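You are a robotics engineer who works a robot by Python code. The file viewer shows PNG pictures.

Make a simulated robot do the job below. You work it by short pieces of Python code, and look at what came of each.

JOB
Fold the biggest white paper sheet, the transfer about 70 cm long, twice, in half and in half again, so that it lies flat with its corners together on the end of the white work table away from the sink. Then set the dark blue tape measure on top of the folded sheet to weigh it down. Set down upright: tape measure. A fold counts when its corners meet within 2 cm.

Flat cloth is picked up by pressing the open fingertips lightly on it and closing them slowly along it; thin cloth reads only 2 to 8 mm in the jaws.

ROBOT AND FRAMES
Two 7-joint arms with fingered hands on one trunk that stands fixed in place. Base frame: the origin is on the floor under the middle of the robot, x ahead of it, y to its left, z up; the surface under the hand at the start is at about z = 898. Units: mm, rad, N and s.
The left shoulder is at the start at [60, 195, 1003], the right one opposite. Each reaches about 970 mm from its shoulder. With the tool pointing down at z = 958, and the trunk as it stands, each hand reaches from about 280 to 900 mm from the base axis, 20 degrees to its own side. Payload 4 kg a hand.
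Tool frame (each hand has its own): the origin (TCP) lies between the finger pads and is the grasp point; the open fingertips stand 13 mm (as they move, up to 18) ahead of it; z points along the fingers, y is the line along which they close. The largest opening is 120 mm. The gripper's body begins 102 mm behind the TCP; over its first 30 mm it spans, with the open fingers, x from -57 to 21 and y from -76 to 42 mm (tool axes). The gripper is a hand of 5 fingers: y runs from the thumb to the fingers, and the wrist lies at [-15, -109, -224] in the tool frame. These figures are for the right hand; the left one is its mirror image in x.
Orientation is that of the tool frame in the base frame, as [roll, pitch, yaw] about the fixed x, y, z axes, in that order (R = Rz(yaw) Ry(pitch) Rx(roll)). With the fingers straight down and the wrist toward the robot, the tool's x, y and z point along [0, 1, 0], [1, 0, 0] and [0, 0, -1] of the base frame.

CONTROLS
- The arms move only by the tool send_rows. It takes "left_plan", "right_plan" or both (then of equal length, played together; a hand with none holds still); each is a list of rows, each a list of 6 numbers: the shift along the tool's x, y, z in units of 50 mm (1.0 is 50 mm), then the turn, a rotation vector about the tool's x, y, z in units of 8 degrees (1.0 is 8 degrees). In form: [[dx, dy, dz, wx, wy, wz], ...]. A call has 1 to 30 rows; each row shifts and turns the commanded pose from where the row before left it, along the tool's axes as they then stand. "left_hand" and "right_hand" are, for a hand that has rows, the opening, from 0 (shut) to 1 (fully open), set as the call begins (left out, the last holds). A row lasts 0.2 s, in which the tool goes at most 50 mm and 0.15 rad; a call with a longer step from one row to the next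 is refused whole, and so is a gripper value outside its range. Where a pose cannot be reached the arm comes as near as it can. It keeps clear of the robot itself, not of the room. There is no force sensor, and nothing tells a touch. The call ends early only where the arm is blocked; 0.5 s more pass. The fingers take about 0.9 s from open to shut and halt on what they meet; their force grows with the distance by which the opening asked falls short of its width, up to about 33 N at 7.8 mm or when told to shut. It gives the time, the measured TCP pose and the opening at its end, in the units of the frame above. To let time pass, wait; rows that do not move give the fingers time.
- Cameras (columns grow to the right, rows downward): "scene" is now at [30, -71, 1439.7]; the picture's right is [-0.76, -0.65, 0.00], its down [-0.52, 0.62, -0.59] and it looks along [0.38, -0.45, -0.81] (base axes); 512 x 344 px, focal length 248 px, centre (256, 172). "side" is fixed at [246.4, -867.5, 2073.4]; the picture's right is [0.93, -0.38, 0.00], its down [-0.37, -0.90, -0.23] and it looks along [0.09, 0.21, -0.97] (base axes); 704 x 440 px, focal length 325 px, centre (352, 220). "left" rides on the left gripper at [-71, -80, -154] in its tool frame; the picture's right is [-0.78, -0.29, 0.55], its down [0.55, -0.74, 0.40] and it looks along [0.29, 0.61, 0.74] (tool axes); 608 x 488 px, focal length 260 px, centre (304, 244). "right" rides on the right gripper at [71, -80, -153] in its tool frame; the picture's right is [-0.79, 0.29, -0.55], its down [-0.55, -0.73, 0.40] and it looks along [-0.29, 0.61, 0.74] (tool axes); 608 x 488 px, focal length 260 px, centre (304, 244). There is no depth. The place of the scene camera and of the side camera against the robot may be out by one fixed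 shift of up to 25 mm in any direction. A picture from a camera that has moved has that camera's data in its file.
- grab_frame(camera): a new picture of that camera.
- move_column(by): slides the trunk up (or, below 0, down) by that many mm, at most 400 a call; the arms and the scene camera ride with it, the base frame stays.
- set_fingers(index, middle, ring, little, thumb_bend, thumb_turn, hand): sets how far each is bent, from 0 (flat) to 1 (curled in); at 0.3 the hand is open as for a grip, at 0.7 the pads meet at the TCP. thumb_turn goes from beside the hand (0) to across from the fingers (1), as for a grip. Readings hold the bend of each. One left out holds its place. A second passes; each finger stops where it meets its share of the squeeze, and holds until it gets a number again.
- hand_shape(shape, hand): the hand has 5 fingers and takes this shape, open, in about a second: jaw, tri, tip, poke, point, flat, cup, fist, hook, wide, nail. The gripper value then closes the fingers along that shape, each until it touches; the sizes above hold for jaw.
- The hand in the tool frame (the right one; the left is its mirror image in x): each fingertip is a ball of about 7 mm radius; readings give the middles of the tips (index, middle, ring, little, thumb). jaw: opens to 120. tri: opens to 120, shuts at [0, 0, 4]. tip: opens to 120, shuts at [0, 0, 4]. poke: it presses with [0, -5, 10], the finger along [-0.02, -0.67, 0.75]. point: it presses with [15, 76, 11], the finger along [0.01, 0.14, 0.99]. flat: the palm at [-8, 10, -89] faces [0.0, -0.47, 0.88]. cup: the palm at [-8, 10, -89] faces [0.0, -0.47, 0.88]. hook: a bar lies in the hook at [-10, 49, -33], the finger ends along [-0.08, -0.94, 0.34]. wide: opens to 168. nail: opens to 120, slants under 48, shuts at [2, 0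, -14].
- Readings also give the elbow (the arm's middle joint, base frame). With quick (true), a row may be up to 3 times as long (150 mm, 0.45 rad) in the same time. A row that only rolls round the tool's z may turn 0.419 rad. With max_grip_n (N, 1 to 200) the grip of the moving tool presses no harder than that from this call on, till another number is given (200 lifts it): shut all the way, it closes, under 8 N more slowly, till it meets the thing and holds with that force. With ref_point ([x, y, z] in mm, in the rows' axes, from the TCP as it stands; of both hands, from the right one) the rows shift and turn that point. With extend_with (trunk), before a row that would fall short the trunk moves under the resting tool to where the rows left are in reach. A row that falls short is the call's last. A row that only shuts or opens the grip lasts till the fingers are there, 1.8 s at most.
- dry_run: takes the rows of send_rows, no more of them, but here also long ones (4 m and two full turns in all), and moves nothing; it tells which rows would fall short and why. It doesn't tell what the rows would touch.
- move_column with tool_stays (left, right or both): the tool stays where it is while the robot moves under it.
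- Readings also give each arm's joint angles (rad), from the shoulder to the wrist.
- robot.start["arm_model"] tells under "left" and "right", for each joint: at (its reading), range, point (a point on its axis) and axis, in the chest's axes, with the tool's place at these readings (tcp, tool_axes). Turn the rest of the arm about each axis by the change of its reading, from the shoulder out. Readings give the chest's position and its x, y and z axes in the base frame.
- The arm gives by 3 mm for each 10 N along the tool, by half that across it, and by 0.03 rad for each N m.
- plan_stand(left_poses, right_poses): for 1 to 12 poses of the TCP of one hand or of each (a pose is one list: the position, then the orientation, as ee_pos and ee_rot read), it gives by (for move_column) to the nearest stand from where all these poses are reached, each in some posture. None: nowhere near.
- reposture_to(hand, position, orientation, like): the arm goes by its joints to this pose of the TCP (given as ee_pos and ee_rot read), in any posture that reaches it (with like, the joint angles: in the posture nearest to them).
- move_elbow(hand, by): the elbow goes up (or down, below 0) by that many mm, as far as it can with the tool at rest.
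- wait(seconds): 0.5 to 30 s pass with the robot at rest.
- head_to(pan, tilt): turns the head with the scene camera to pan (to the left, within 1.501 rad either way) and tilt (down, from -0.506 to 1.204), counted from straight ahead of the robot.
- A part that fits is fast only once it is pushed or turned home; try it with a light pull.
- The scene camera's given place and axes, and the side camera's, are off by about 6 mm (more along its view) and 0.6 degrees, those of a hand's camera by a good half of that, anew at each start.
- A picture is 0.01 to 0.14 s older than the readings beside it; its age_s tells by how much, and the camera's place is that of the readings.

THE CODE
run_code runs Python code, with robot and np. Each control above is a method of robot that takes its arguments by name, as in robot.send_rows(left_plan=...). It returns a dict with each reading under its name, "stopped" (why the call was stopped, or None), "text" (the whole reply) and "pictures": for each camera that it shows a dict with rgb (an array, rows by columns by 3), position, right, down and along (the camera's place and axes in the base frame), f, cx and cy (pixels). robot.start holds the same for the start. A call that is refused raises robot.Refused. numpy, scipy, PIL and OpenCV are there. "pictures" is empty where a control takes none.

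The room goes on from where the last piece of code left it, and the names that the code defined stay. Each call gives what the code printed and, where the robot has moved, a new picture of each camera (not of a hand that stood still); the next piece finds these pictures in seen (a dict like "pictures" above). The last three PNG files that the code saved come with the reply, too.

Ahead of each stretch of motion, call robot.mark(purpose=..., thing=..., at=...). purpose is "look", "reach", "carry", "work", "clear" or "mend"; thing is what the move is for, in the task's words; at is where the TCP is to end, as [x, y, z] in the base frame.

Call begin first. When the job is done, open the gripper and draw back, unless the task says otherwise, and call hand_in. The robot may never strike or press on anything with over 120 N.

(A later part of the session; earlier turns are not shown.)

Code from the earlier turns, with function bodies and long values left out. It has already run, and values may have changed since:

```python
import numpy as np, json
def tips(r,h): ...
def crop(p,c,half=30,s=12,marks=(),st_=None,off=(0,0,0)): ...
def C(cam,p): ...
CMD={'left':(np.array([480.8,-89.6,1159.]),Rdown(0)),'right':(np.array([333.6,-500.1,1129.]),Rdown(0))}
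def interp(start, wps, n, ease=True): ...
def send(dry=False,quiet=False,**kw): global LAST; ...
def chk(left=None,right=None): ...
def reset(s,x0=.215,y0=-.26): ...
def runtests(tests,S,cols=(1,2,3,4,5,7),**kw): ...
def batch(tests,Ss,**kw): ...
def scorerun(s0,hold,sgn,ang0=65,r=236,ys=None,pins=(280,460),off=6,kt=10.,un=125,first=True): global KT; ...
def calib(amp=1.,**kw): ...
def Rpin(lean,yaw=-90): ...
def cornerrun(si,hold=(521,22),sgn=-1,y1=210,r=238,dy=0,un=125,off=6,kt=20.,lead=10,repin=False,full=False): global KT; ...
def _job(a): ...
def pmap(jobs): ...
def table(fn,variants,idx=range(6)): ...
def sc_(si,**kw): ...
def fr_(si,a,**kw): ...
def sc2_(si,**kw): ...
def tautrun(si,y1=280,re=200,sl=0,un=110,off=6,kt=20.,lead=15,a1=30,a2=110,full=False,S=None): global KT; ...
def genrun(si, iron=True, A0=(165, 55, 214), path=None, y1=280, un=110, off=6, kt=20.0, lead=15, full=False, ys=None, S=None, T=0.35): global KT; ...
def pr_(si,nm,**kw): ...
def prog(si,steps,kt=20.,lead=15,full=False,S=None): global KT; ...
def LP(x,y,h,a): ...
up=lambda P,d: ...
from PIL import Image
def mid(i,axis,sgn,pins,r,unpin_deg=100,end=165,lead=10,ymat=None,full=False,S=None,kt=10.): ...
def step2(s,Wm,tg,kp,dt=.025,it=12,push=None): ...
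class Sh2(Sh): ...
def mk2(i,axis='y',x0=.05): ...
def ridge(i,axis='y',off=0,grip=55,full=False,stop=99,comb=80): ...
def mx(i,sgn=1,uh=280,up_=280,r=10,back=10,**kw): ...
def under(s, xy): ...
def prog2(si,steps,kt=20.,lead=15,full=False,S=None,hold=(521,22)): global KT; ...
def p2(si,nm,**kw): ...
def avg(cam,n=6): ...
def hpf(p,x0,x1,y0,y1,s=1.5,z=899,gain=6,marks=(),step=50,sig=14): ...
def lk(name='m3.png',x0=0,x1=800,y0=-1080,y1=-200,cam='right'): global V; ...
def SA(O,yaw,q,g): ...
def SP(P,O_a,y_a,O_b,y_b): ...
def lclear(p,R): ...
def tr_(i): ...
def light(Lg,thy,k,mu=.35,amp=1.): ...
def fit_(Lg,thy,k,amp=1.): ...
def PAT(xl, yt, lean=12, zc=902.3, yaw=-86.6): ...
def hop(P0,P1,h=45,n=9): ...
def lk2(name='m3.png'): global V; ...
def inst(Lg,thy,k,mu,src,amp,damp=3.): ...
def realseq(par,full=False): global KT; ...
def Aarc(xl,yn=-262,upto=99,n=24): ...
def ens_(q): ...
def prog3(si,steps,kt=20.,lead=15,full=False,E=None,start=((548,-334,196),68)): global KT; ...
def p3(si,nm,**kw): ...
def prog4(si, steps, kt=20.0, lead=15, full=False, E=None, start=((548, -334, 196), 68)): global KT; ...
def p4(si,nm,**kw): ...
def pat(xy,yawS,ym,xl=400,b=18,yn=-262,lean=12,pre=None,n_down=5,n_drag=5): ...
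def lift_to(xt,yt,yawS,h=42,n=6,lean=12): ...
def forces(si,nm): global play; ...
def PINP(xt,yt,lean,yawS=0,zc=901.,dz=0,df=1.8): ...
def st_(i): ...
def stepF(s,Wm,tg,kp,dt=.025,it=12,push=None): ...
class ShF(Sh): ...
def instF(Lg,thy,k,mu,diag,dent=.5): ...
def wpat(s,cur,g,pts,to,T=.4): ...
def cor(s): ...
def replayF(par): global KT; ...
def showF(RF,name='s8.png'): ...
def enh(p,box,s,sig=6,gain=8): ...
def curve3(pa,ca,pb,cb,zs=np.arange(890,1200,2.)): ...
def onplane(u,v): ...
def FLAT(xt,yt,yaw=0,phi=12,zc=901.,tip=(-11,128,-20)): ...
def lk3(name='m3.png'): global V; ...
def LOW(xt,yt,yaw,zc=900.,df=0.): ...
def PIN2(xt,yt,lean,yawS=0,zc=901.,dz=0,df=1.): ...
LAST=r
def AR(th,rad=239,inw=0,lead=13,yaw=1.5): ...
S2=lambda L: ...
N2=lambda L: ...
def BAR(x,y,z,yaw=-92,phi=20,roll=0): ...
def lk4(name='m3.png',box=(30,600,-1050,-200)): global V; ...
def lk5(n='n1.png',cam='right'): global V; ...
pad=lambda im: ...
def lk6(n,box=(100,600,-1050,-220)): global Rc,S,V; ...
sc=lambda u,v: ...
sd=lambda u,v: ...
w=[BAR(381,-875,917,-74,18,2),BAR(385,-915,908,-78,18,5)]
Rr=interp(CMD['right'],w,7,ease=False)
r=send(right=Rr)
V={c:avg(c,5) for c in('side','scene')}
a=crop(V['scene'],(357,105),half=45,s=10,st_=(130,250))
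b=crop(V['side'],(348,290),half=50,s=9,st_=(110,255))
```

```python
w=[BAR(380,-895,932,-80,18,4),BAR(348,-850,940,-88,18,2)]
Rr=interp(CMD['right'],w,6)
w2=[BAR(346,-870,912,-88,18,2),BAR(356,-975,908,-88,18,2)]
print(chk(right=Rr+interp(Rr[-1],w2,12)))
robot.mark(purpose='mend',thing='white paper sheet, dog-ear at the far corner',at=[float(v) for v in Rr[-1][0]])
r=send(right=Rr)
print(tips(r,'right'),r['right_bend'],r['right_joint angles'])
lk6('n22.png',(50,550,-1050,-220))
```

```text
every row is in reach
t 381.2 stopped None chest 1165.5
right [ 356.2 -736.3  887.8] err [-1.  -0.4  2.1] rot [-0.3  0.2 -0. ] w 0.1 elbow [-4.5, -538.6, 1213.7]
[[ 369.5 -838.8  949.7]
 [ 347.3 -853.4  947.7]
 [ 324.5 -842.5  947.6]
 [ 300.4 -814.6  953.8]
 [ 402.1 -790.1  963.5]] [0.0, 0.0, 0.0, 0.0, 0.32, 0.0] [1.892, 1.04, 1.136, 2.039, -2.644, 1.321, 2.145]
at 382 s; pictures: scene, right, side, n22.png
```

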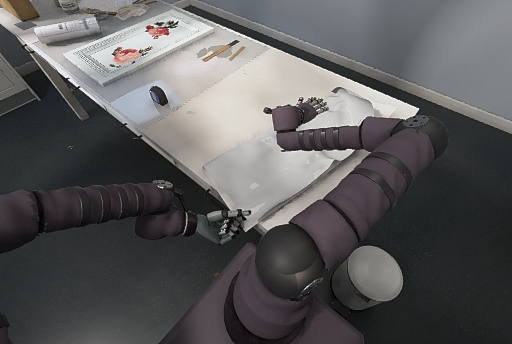

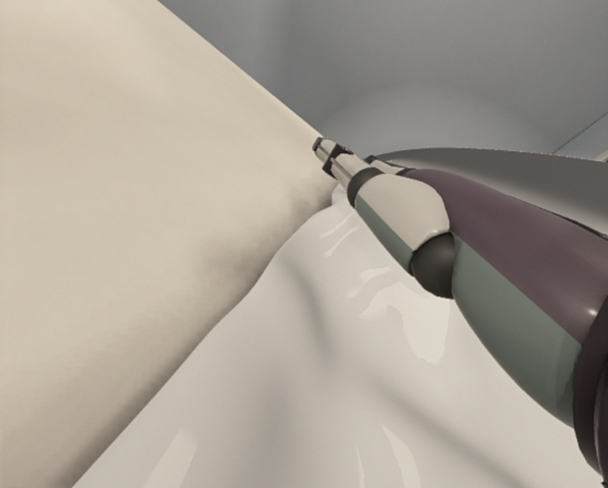

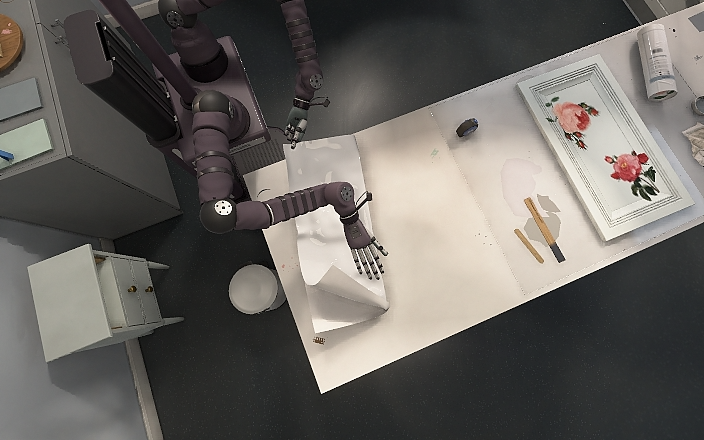

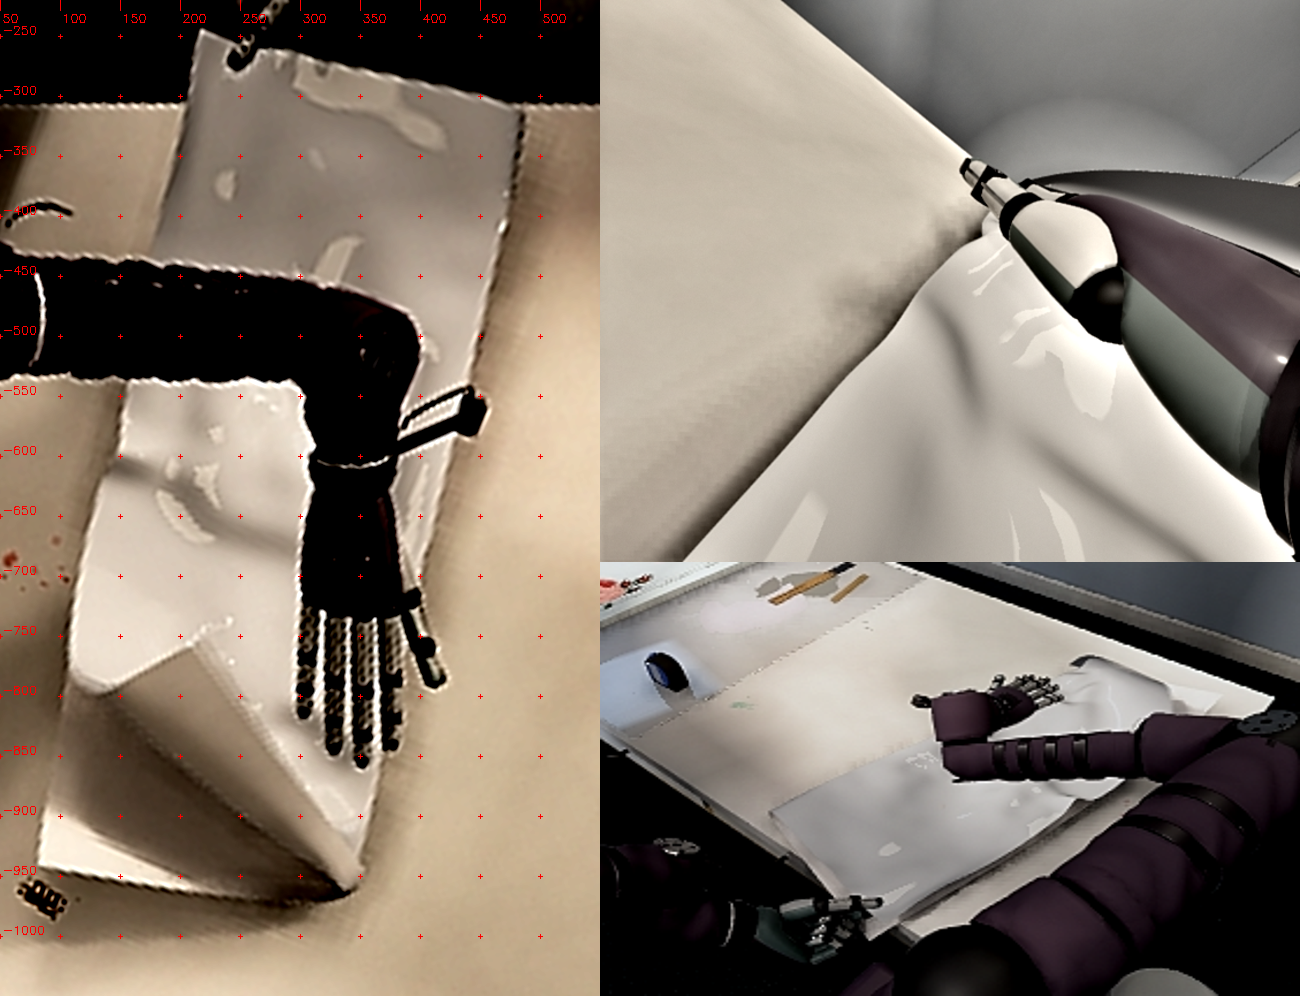

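```python
w=[BAR(333,-875,932,-88,18,2),BAR(334,-920,918,-88,18,2),BAR(341,-960,908,-88,18,2)]
Rr=interp(CMD['right'],w,11)
print(chk(right=Rr))
robot.mark(purpose='mend',thing='white paper sheet, dog-ear at the far corner',at=[float(v) for v in Rr[-1][0]])
r=send(right=Rr)
print(tips(r,'right'),r['right_bend'],r['right_joint angles'])
lk6('n23.png',(30,530,-1050,-220))
```

```text
every row is in reach
t 384.9 stopped None chest 1168.1
right [ 351.6 -845.6  857.6] err [1.4 0.3 3.9] rot [-1.6  0.   0.3] w 0.1 elbow [13.5, -546.0, 1179.7]
[[ 364.2 -946.8  921.7]
 [ 340.3 -959.4  916.3]
 [ 319.9 -949.5  919.4]
 [ 295.3 -922.   925.3]
 [ 397.2 -898.   934.4]] [0.0, 0.01, 0.01, 0.0, 0.32, 0.0] [1.815, 1.134, 1.061, 1.656, -2.684, 1.079, 2.04]
at 386 s; pictures: scene, right, side, n23.png
```

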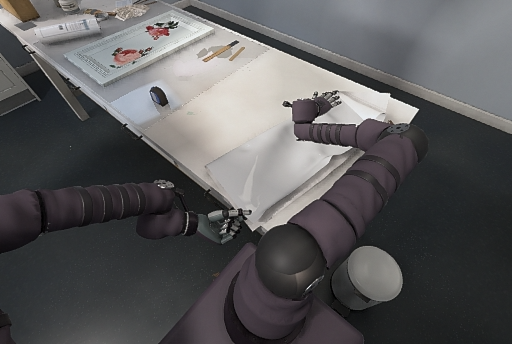

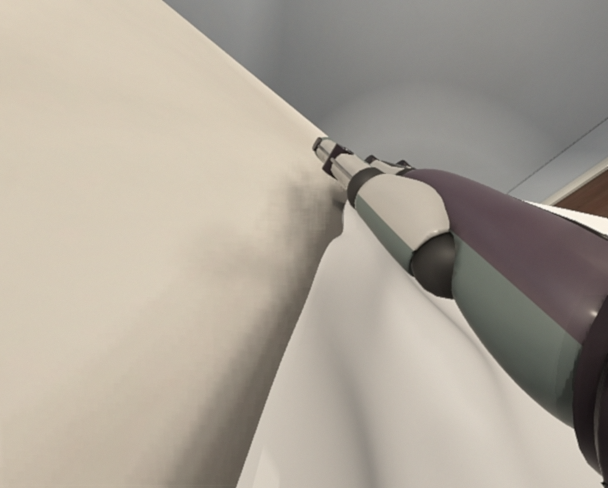

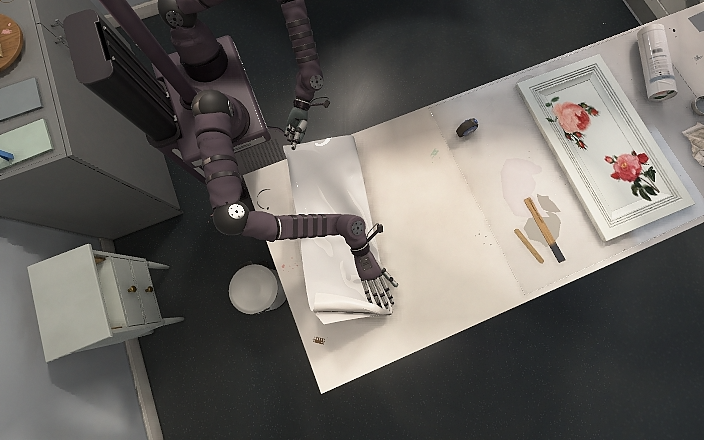

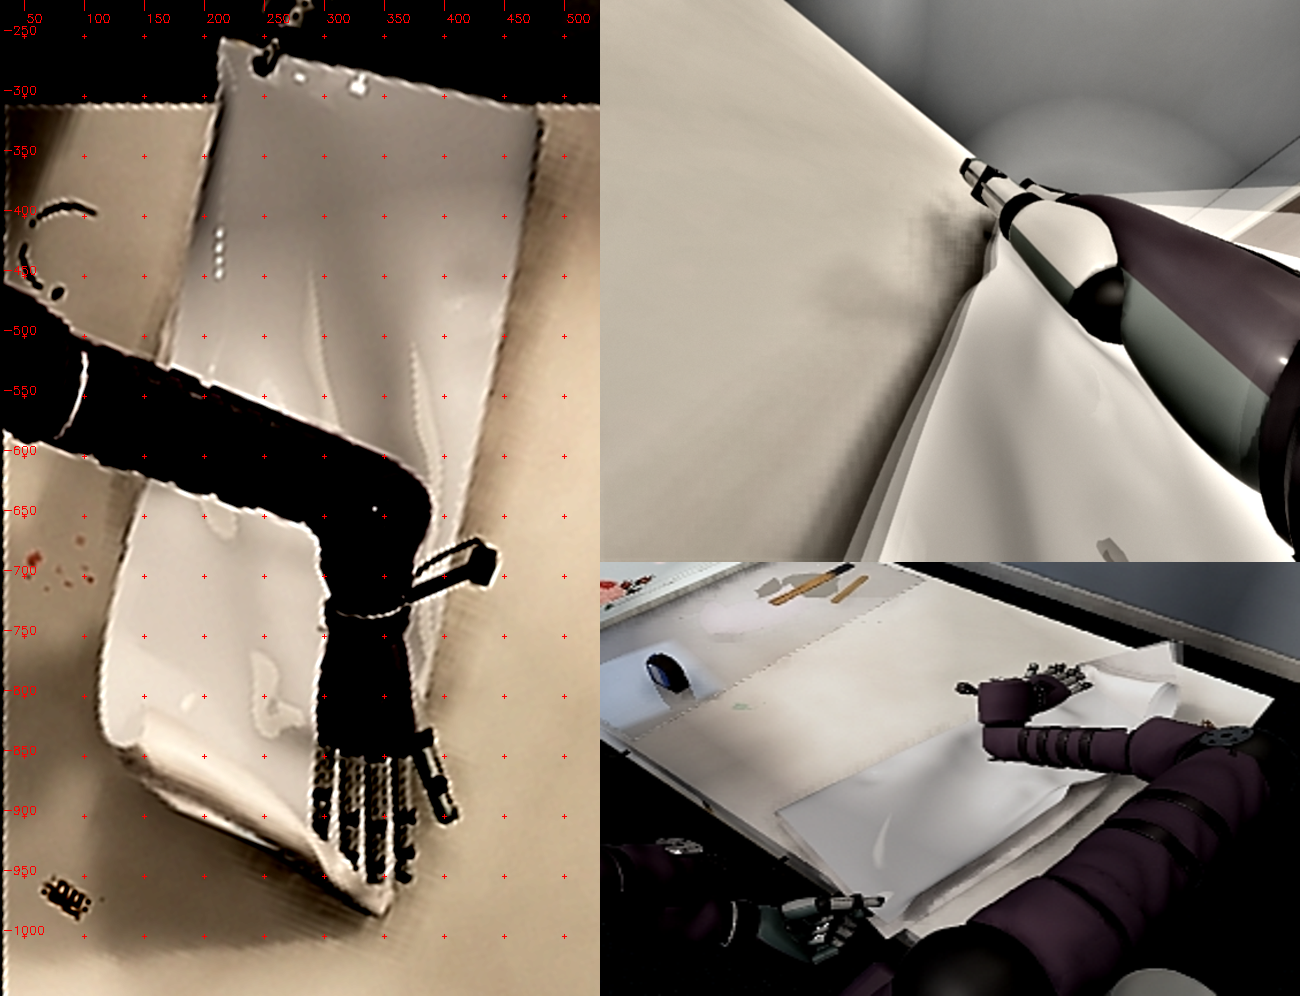

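```python
V={c:avg(c,1) for c in('side','scene','left','right')};S=C('side',V['side']);Sc=C('scene',V['scene'])
a=crop(V['scene'],(357,105),half=45,s=10,st_=(130,250))
b=crop(V['side'],(352,295),half=50,s=9,st_=(110,255))
Image.fromarray(np.hstack([a,b])).save('n24.png')
a=crop(V['left'],(320,290),half=75,s=6,st_=(10,230))
b=crop(V['scene'],(245,205),half=45,s=10,st_=(30,230))
Image.fromarray(np.hstack([a,b])).save('n25.png')
r=robot.grab_frame(camera='side');print({k:r[k] for k in r if k.startswith('left') or k.startswith('right')})
```

```text
{}
at 388 s; pictures: n24.png, n25.png
```

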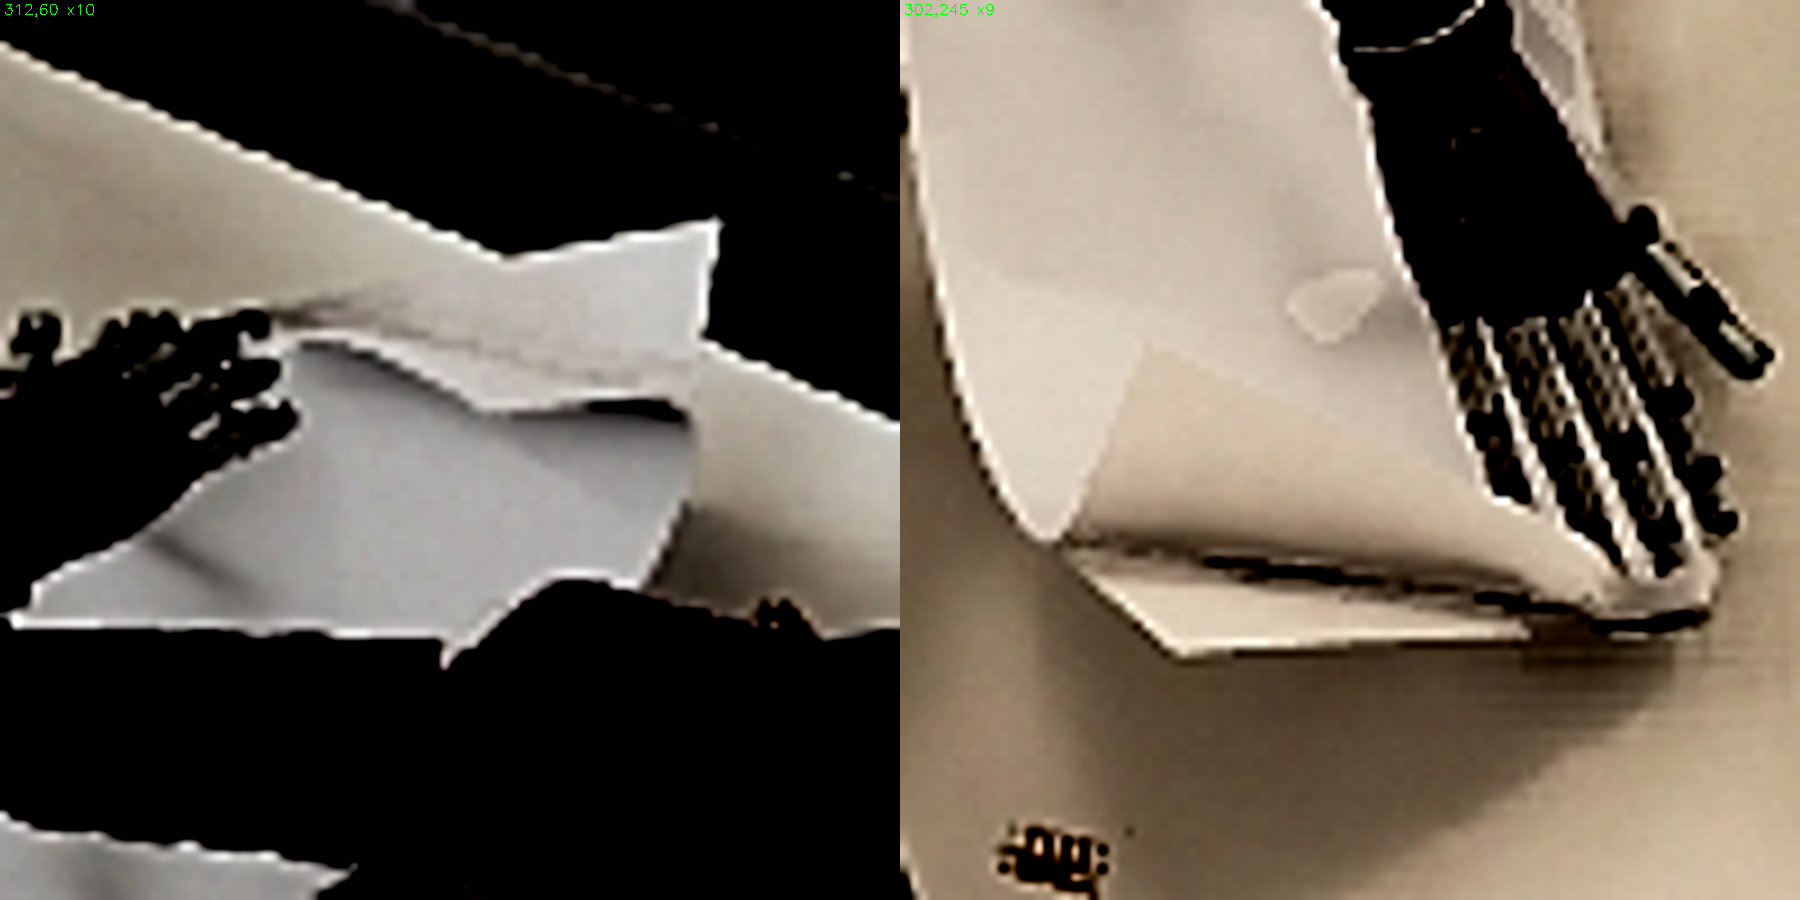

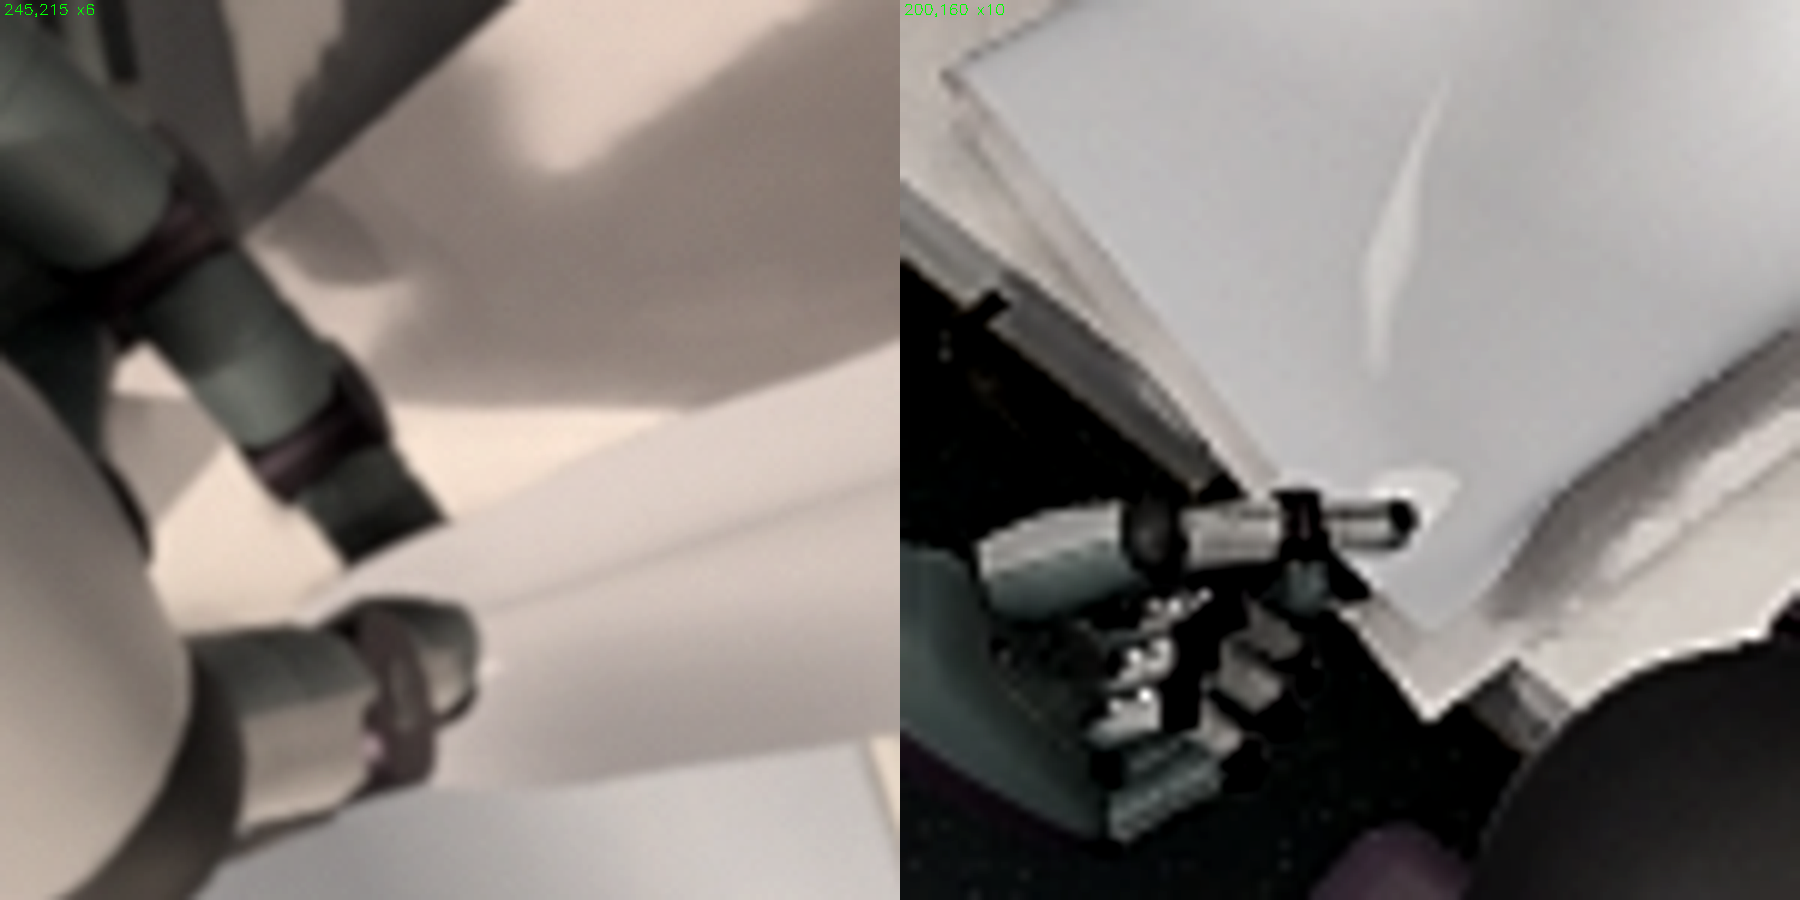

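```python
w=[BAR(341,-970,915,-88,18,2),BAR(343,-984,910,-88,18,2),BAR(344,-990,901,-88,18,2)]
Rr=interp(CMD['right'],w,7,ease=False)
print(chk(right=Rr))
robot.mark(purpose='mend',thing='white paper sheet, dog-ear at the far corner',at=[float(v) for v in Rr[-1][0]])
r=send(right=Rr)
print(tips(r,'right'),r['right_bend'],r['right_joint angles'],r['left_ee_pos'],r['left_ee_rot'])
```

```text
every row is in reach
t 390.5 stopped None chest 1168.0
right [ 354.2 -877.8  849.7] err [ 1.  -1.9  3. ] rot [-0.8 -0.   0.2] w 0.1 elbow [27.2, -547.3, 1168.7]
[[ 367.2 -979.8  912.3]
 [ 345.4 -994.2  912. ]
 [ 323.  -985.1  911.3]
 [ 297.3 -955.6  915.3]
 [ 400.1 -931.1  925.7]] [0.0, 0.0, 0.0, 0.0, 0.32, 0.0] [1.768, 1.159, 1.04, 1.518, -2.648, 0.993, 1.986] [249.0, -292.5, 937.4] [-1.448, -0.179, 2.515]
at 391 s; pictures: scene, right, side
```

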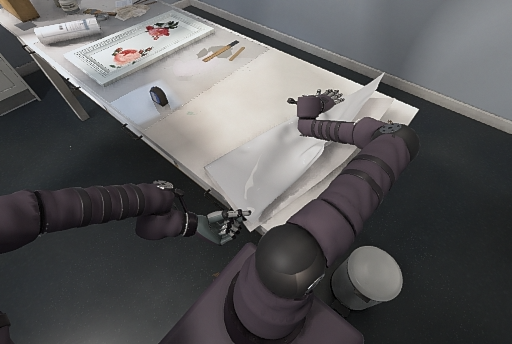

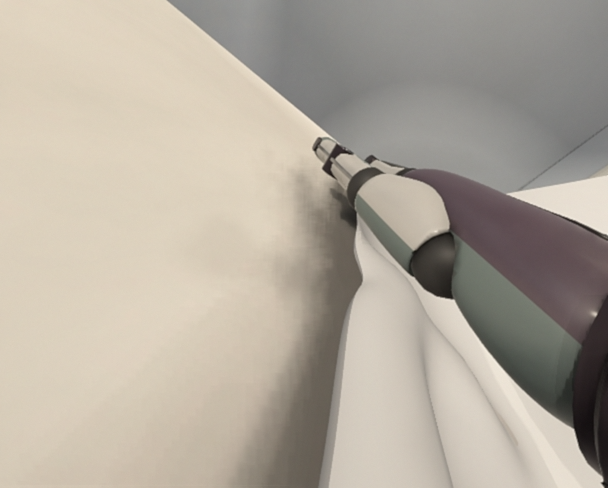

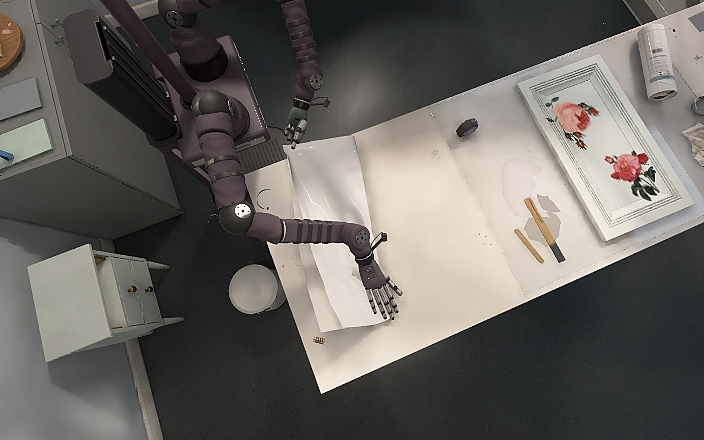

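```python
lk6('n26.png',(30,530,-1050,-220))
Sc=C('scene',V['scene'])
a=crop(V['scene'],(357,105),half=45,s=10,st_=(130,250))
b=crop(V['side'],(358,305),half=50,s=9,st_=(110,255))
Image.fromarray(np.hstack([a,b])).save('n27.png')
```

```text
at 395 s; pictures: n26.png, n27.png
```

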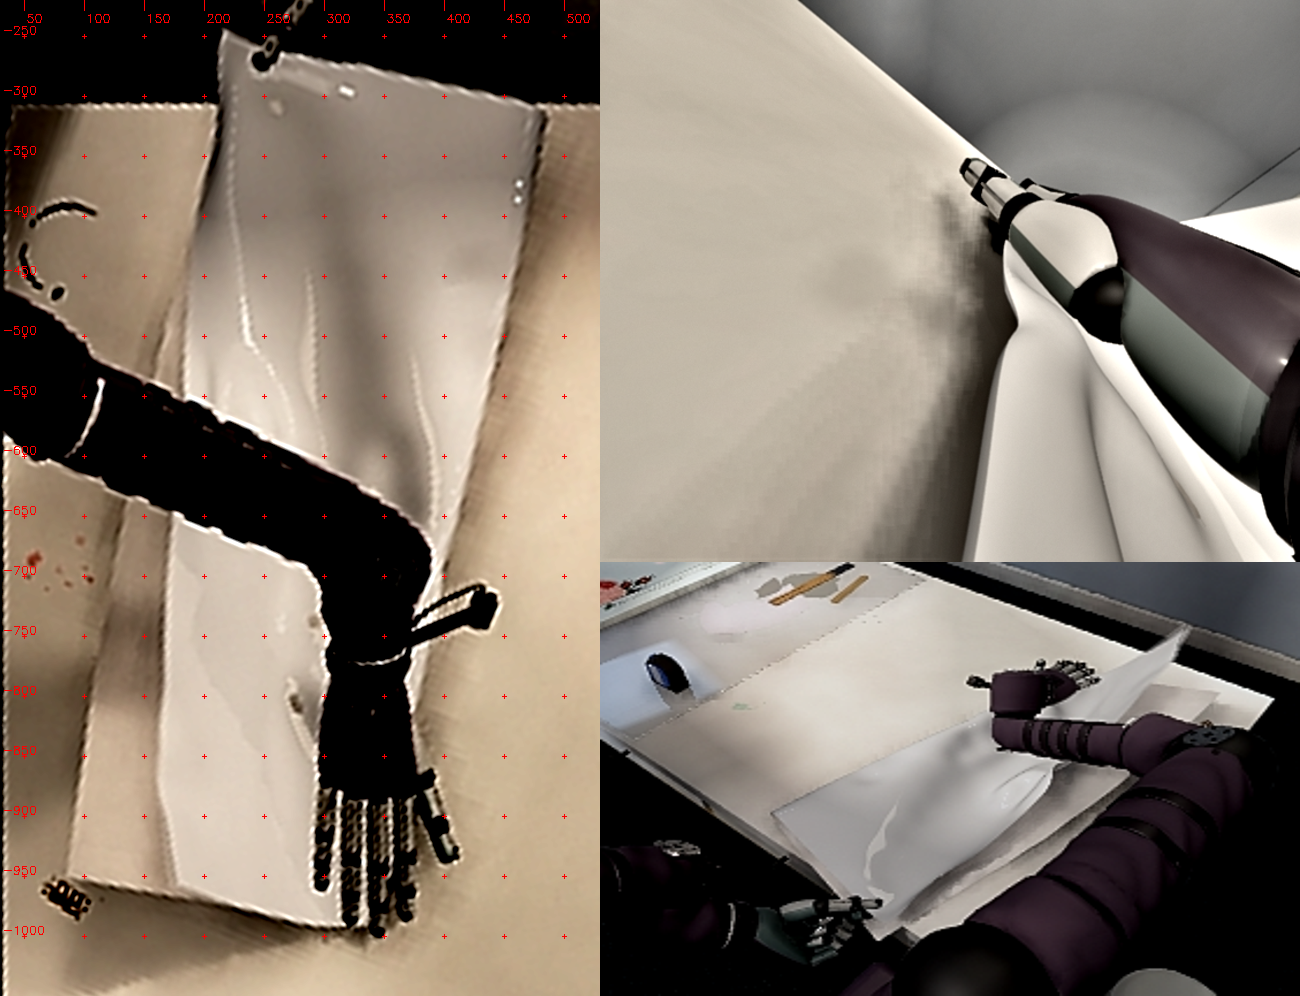

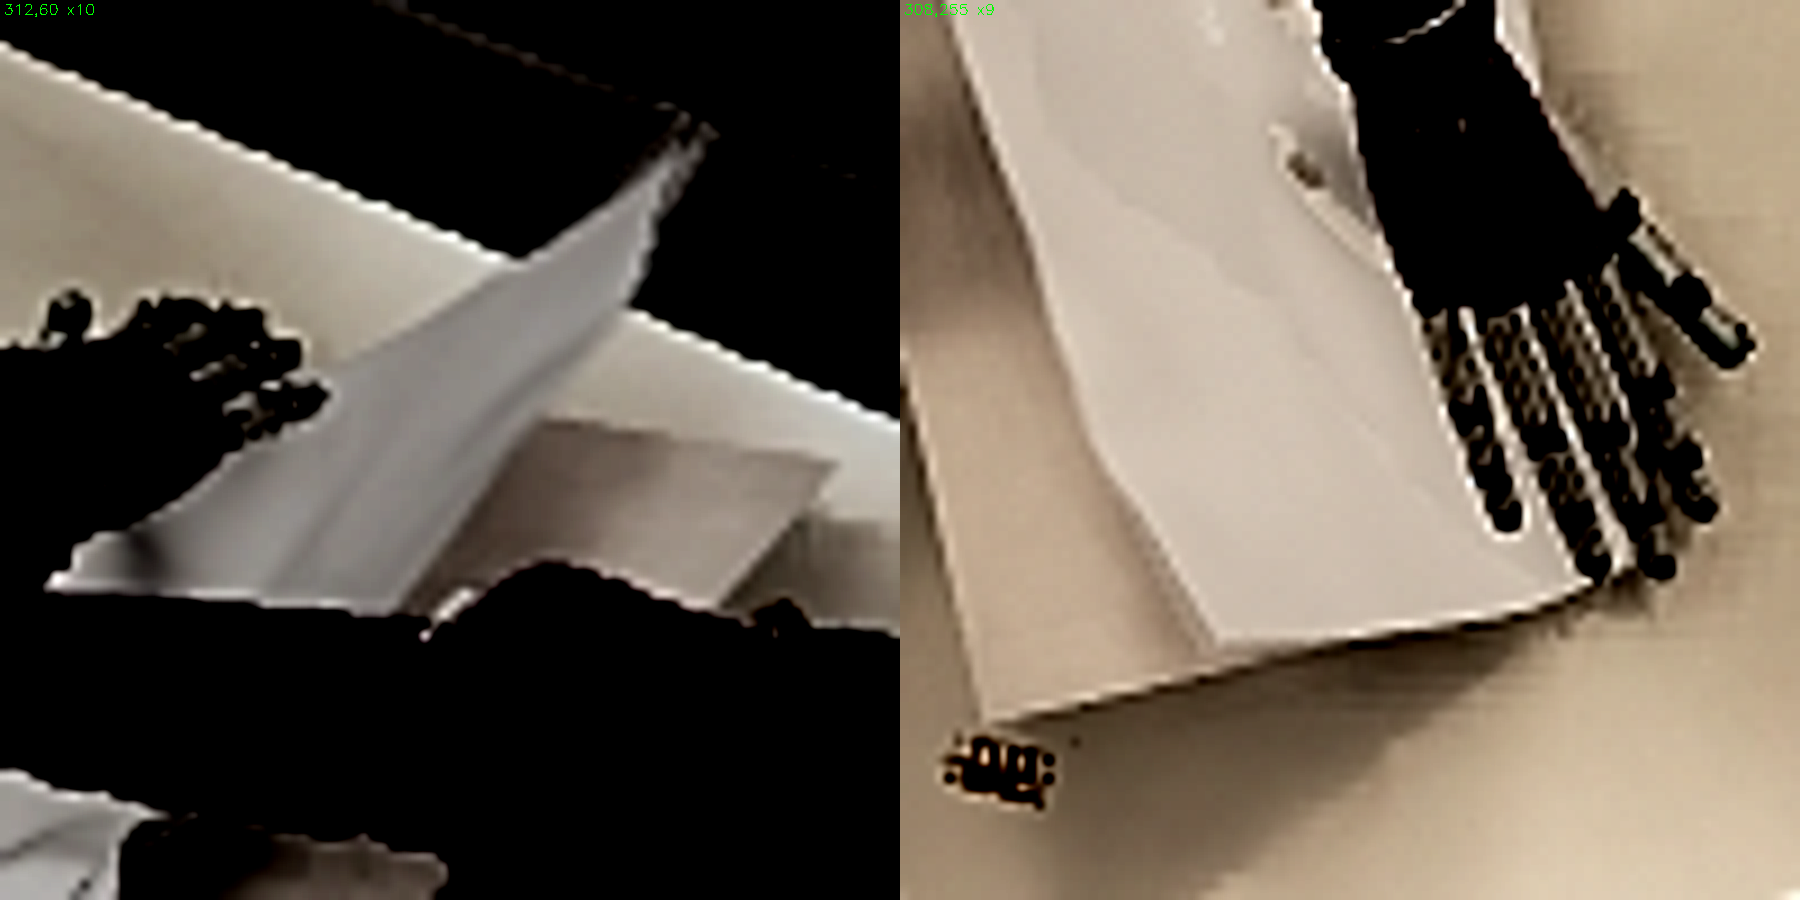

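```python
Rr=[BAR(344,-988,897,-88,19,2),BAR(344,-987,894,-88,20,2),BAR(344,-987,894,-88,20,2)]
Rr+=interp(Rr[-1],[BAR(343,-980,925,-90,20,2),BAR(340,-915,948,-99,22,0)],6)
print(chk(right=Rr))
robot.mark(purpose='work',thing='white paper sheet, first crease',at=[float(v) for v in Rr[-1][0]])
r=send(right=Rr)
print(tips(r,'right'),r['right_bend'],r['right_joint angles'])
```

```text
every row is in reach
t 398.1 stopped None chest 1170.4
right [ 366.  -808.8  887.6] err [-2.3 -0.3  2.1] rot [-0.4  0.4  0.1] w 0.1 elbow [47.4, -545.9, 1191.0]
[[ 362.  -907.6  956.4]
 [ 338.1 -916.6  954.6]
 [ 317.1 -902.4  956. ]
 [ 299.6 -870.6  960.3]
 [ 403.9 -865.9  966.3]] [0.0, 0.0, 0.0, 0.0, 0.34, 0.0] [1.71, 1.107, 1.073, 1.731, -2.574, 1.407, 2.128]
at 398 s; pictures: scene, right, side
```

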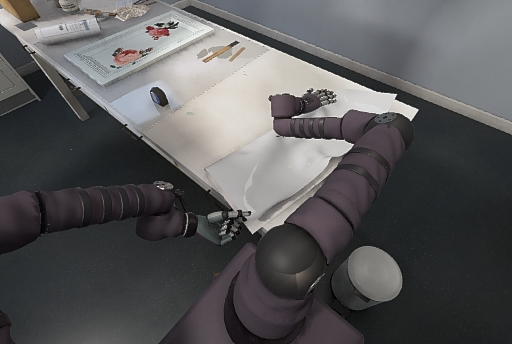

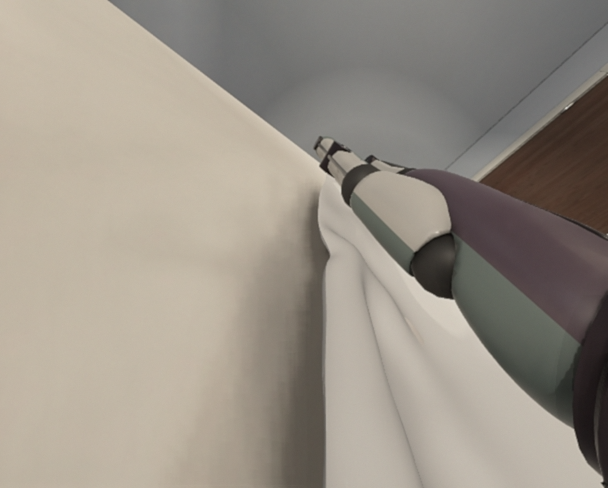

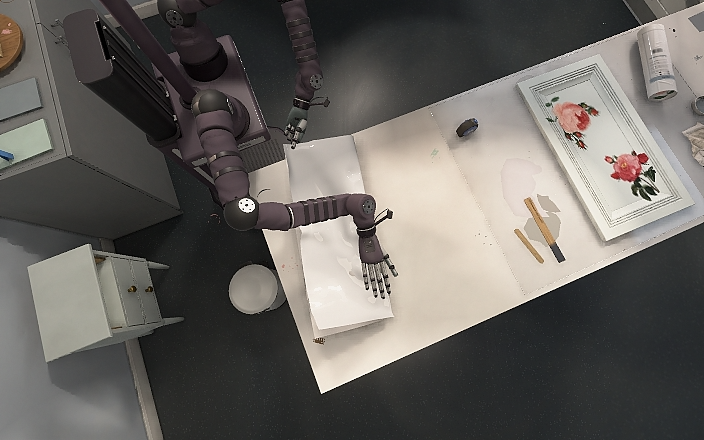

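```python
lk6('n28.png',(30,530,-1050,-220))
```

```text
at 399 s; pictures: n28.png
```

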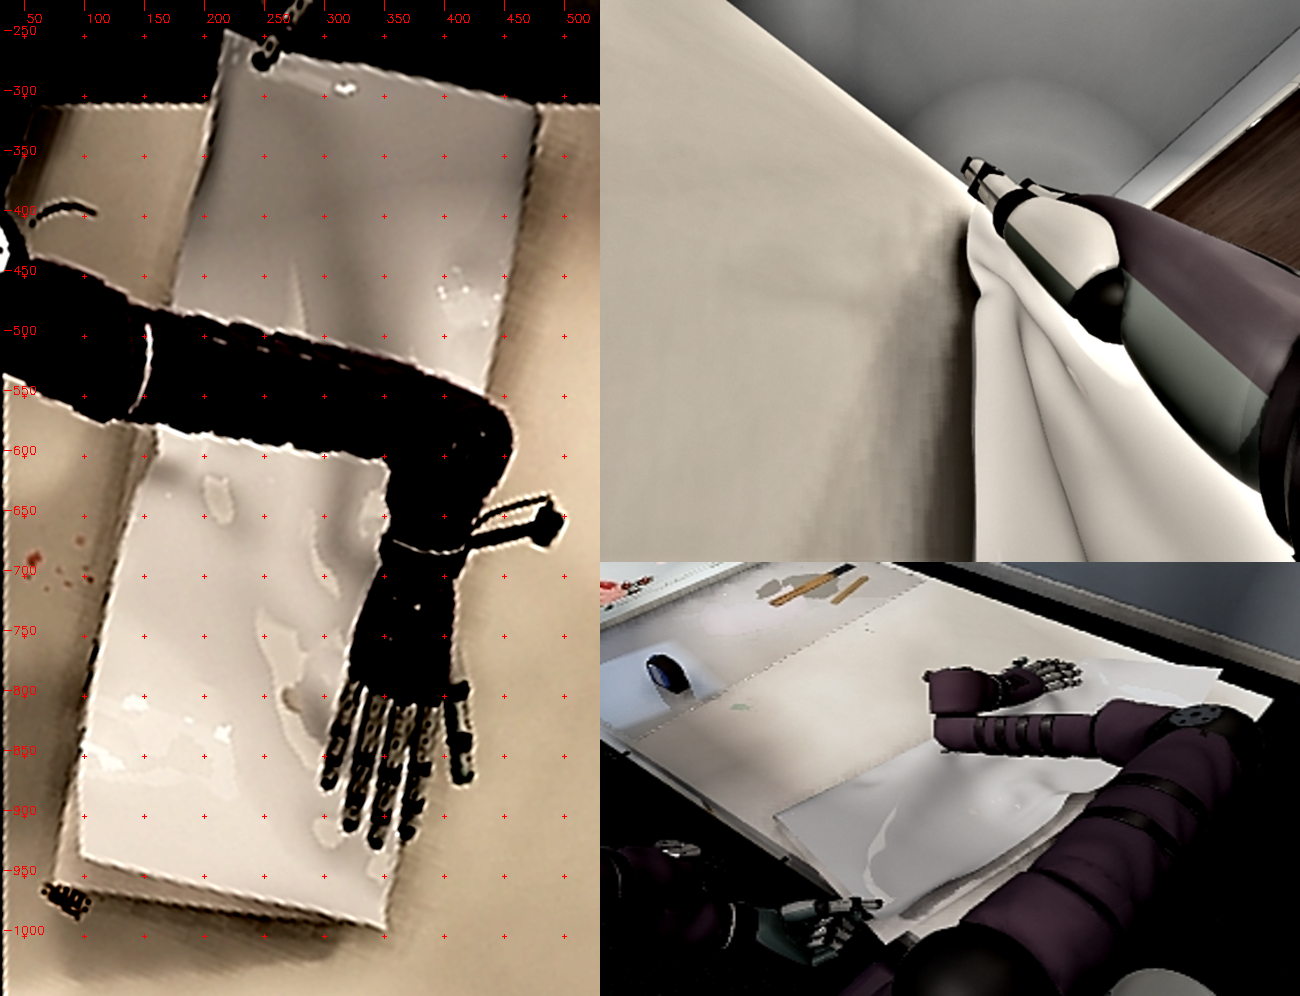

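```python
def cx(y): return 352+0.182*(y+995)
def patrows(P,lift=30,nd=3,nu=4):
    # P: list of pressed poses; returns rows
    rows=[];cur=CMD['right']
    for i,q in enumerate(P):
        hi=up(q,lift)
        if i==0: rows+=interp(cur,[up(q,14),q],nd+1)
        else:
            mid=((cur[0]+q[0])/2+[0,0,lift],q[1])
            rows+=interp(cur,[((cur[0]*.9+q[0]*.1)+[0,0,lift*.7],cur[1]),mid,((cur[0]*.1+q[0]*.9)+[0,0,lift*.7],q[1]),q],nd+nu)
        cur=q
    return rows
P=[BAR(cx(y)-28,y,896,-101,22,0) for y in(-935,-850)]
Rr=patrows(P,lift=40);Rr+=[Rr[-1]]
print(len(Rr),chk(right=Rr),np.round([np.linalg.norm(b[0]-a[0]) for a,b in zip([CMD['right']]+Rr,Rr)]))
robot.mark(purpose='work',thing='white paper sheet, first crease',at=[float(v) for v in Rr[-1][0]])
r=send(right=Rr)
print(tips(r,'right'),r['right_bend'],r['right_joint angles'])
lk6('n29.png',(30,530,-1050,-220))
```

```text
12 every row is in reach [13. 18. 16. 12. 15. 16. 23. 25. 23. 16. 15.  0.]
t 401.7 stopped None chest 1168.2
right [ 382.5 -745.9  838.1] err [ 0.1 -1.3  4.6] rot [-0.6 -0.2  0.1] w 0.1 elbow [74.7, -548.8, 1167.5]
[[ 375.4 -844.4  907. ]
 [ 350.8 -853.4  906. ]
 [ 329.5 -838.2  909.5]
 [ 314.5 -805.   911.6]
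 [ 419.  -804.3  916.5]] [0.0, 0.0, 0.0, 0.0, 0.34, 0.0] [1.616, 1.164, 0.97, 1.808, -2.587, 1.559, 2.285]
at 403 s; pictures: scene, right, side, n29.png
```

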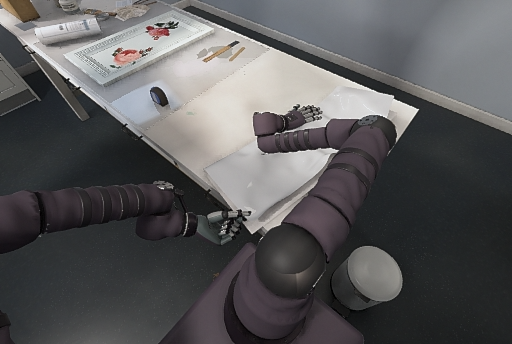

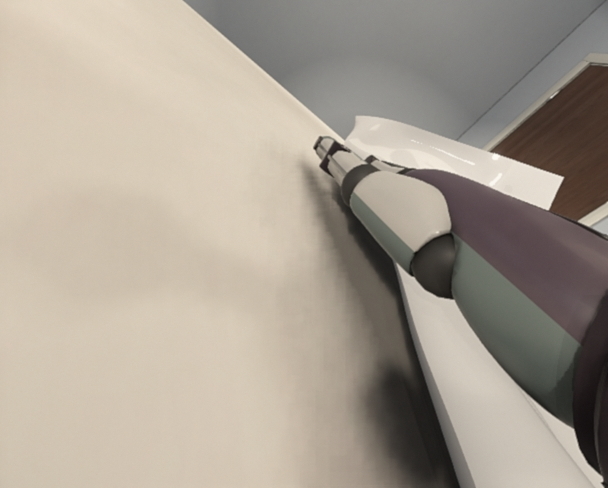

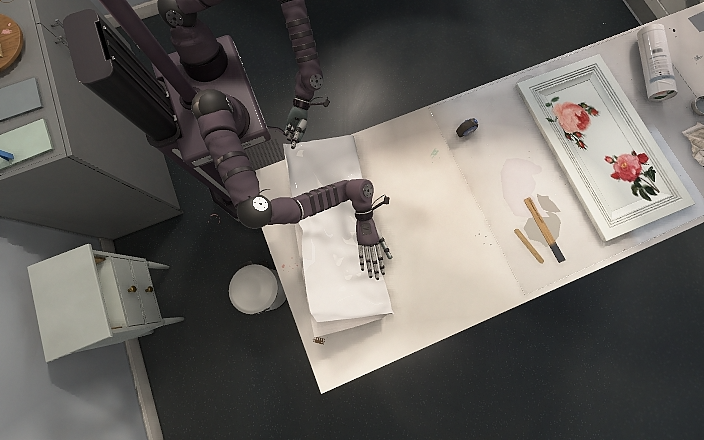

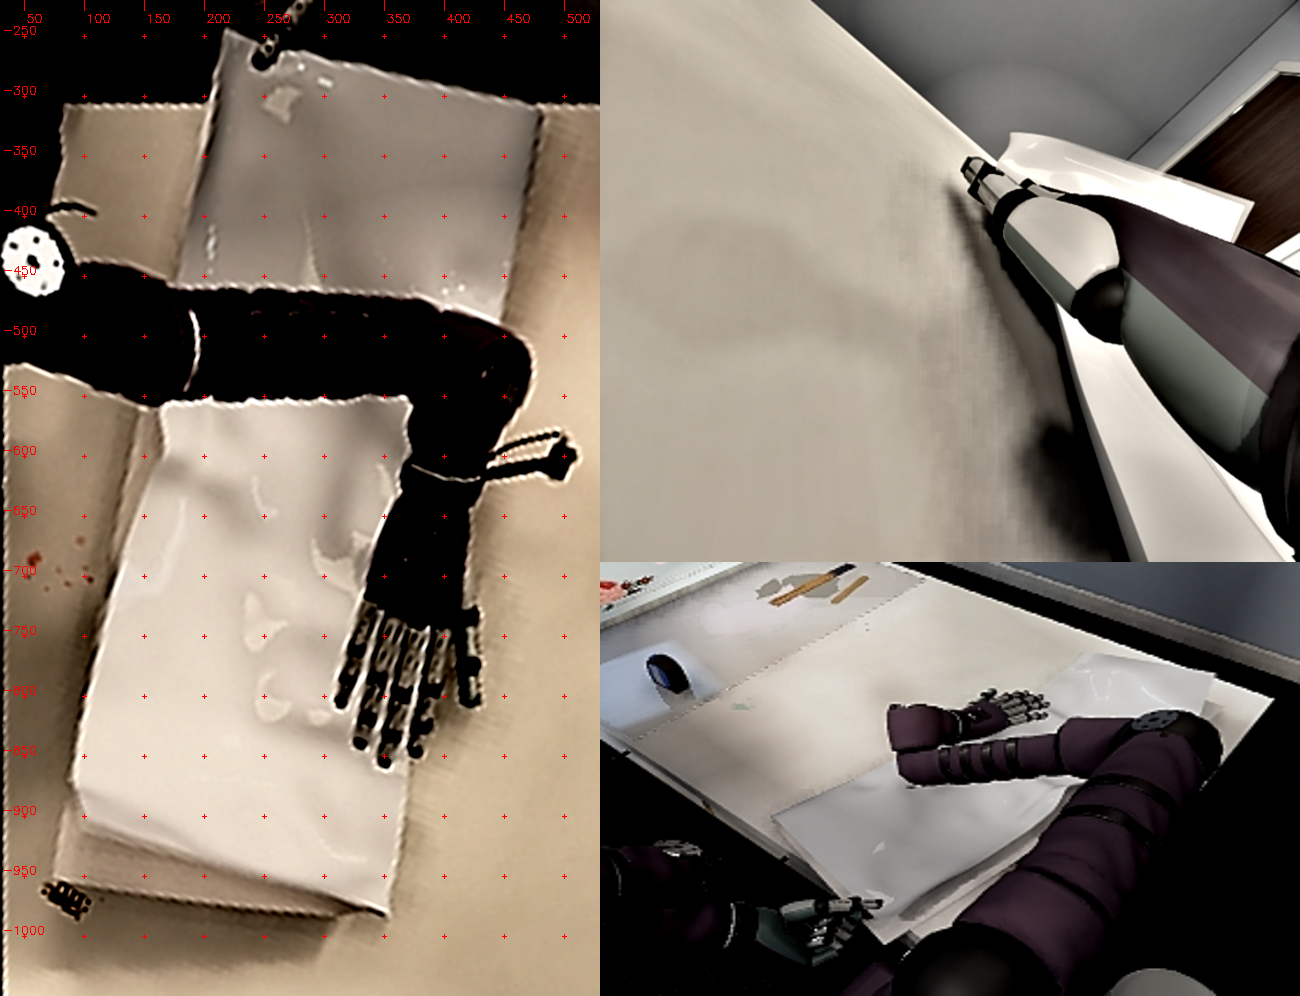

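```python
P=[BAR(cx(y)-30,y,896,yw,21,0) for y,yw in((-765,-98),(-680,-94))]
cur=CMD['right'];Rr=[]
for q in P:
    mid=((cur[0]+q[0])/2+[0,0,45],q[1])
    Rr+=interp(cur,[((cur[0]*.9+q[0]*.1)+[0,0,32],cur[1]),mid,((cur[0]*.1+q[0]*.9)+[0,0,32],q[1]),q],7);cur=q
Rr+=[Rr[-1]]
c=chk(right=Rr);print(len(Rr),c)
if c.startswith('every'):
    robot.mark(purpose='work',thing='white paper sheet, first crease',at=[float(v) for v in Rr[-1][0]])
    r=send(right=Rr)
    print(tips(r,'right'),r['right_bend'],r['right_joint angles'])
    lk6('n30.png',(30,530,-1050,-220))
```

```text
15 every row is in reach
t 407.7 stopped None chest 1164.4
right [ 398.7 -570.7  837.6] err [ 0.4 -0.3  2.2] rot [-0.7  0.1  0.2] w 0.1 elbow [129.4, -541.0, 1205.3]
[[ 403.3 -670.4  905. ]
 [ 379.3 -682.7  905.2]
 [ 356.9 -669.3  905.2]
 [ 337.2 -638.5  908.9]
 [ 441.6 -625.4  915.4]] [0.0, 0.0, 0.0, 0.0, 0.34, 0.0] [1.436, 1.042, 0.822, 2.232, -2.471, 1.782, 2.615]
at 409 s; pictures: scene, right, side, n30.png
```

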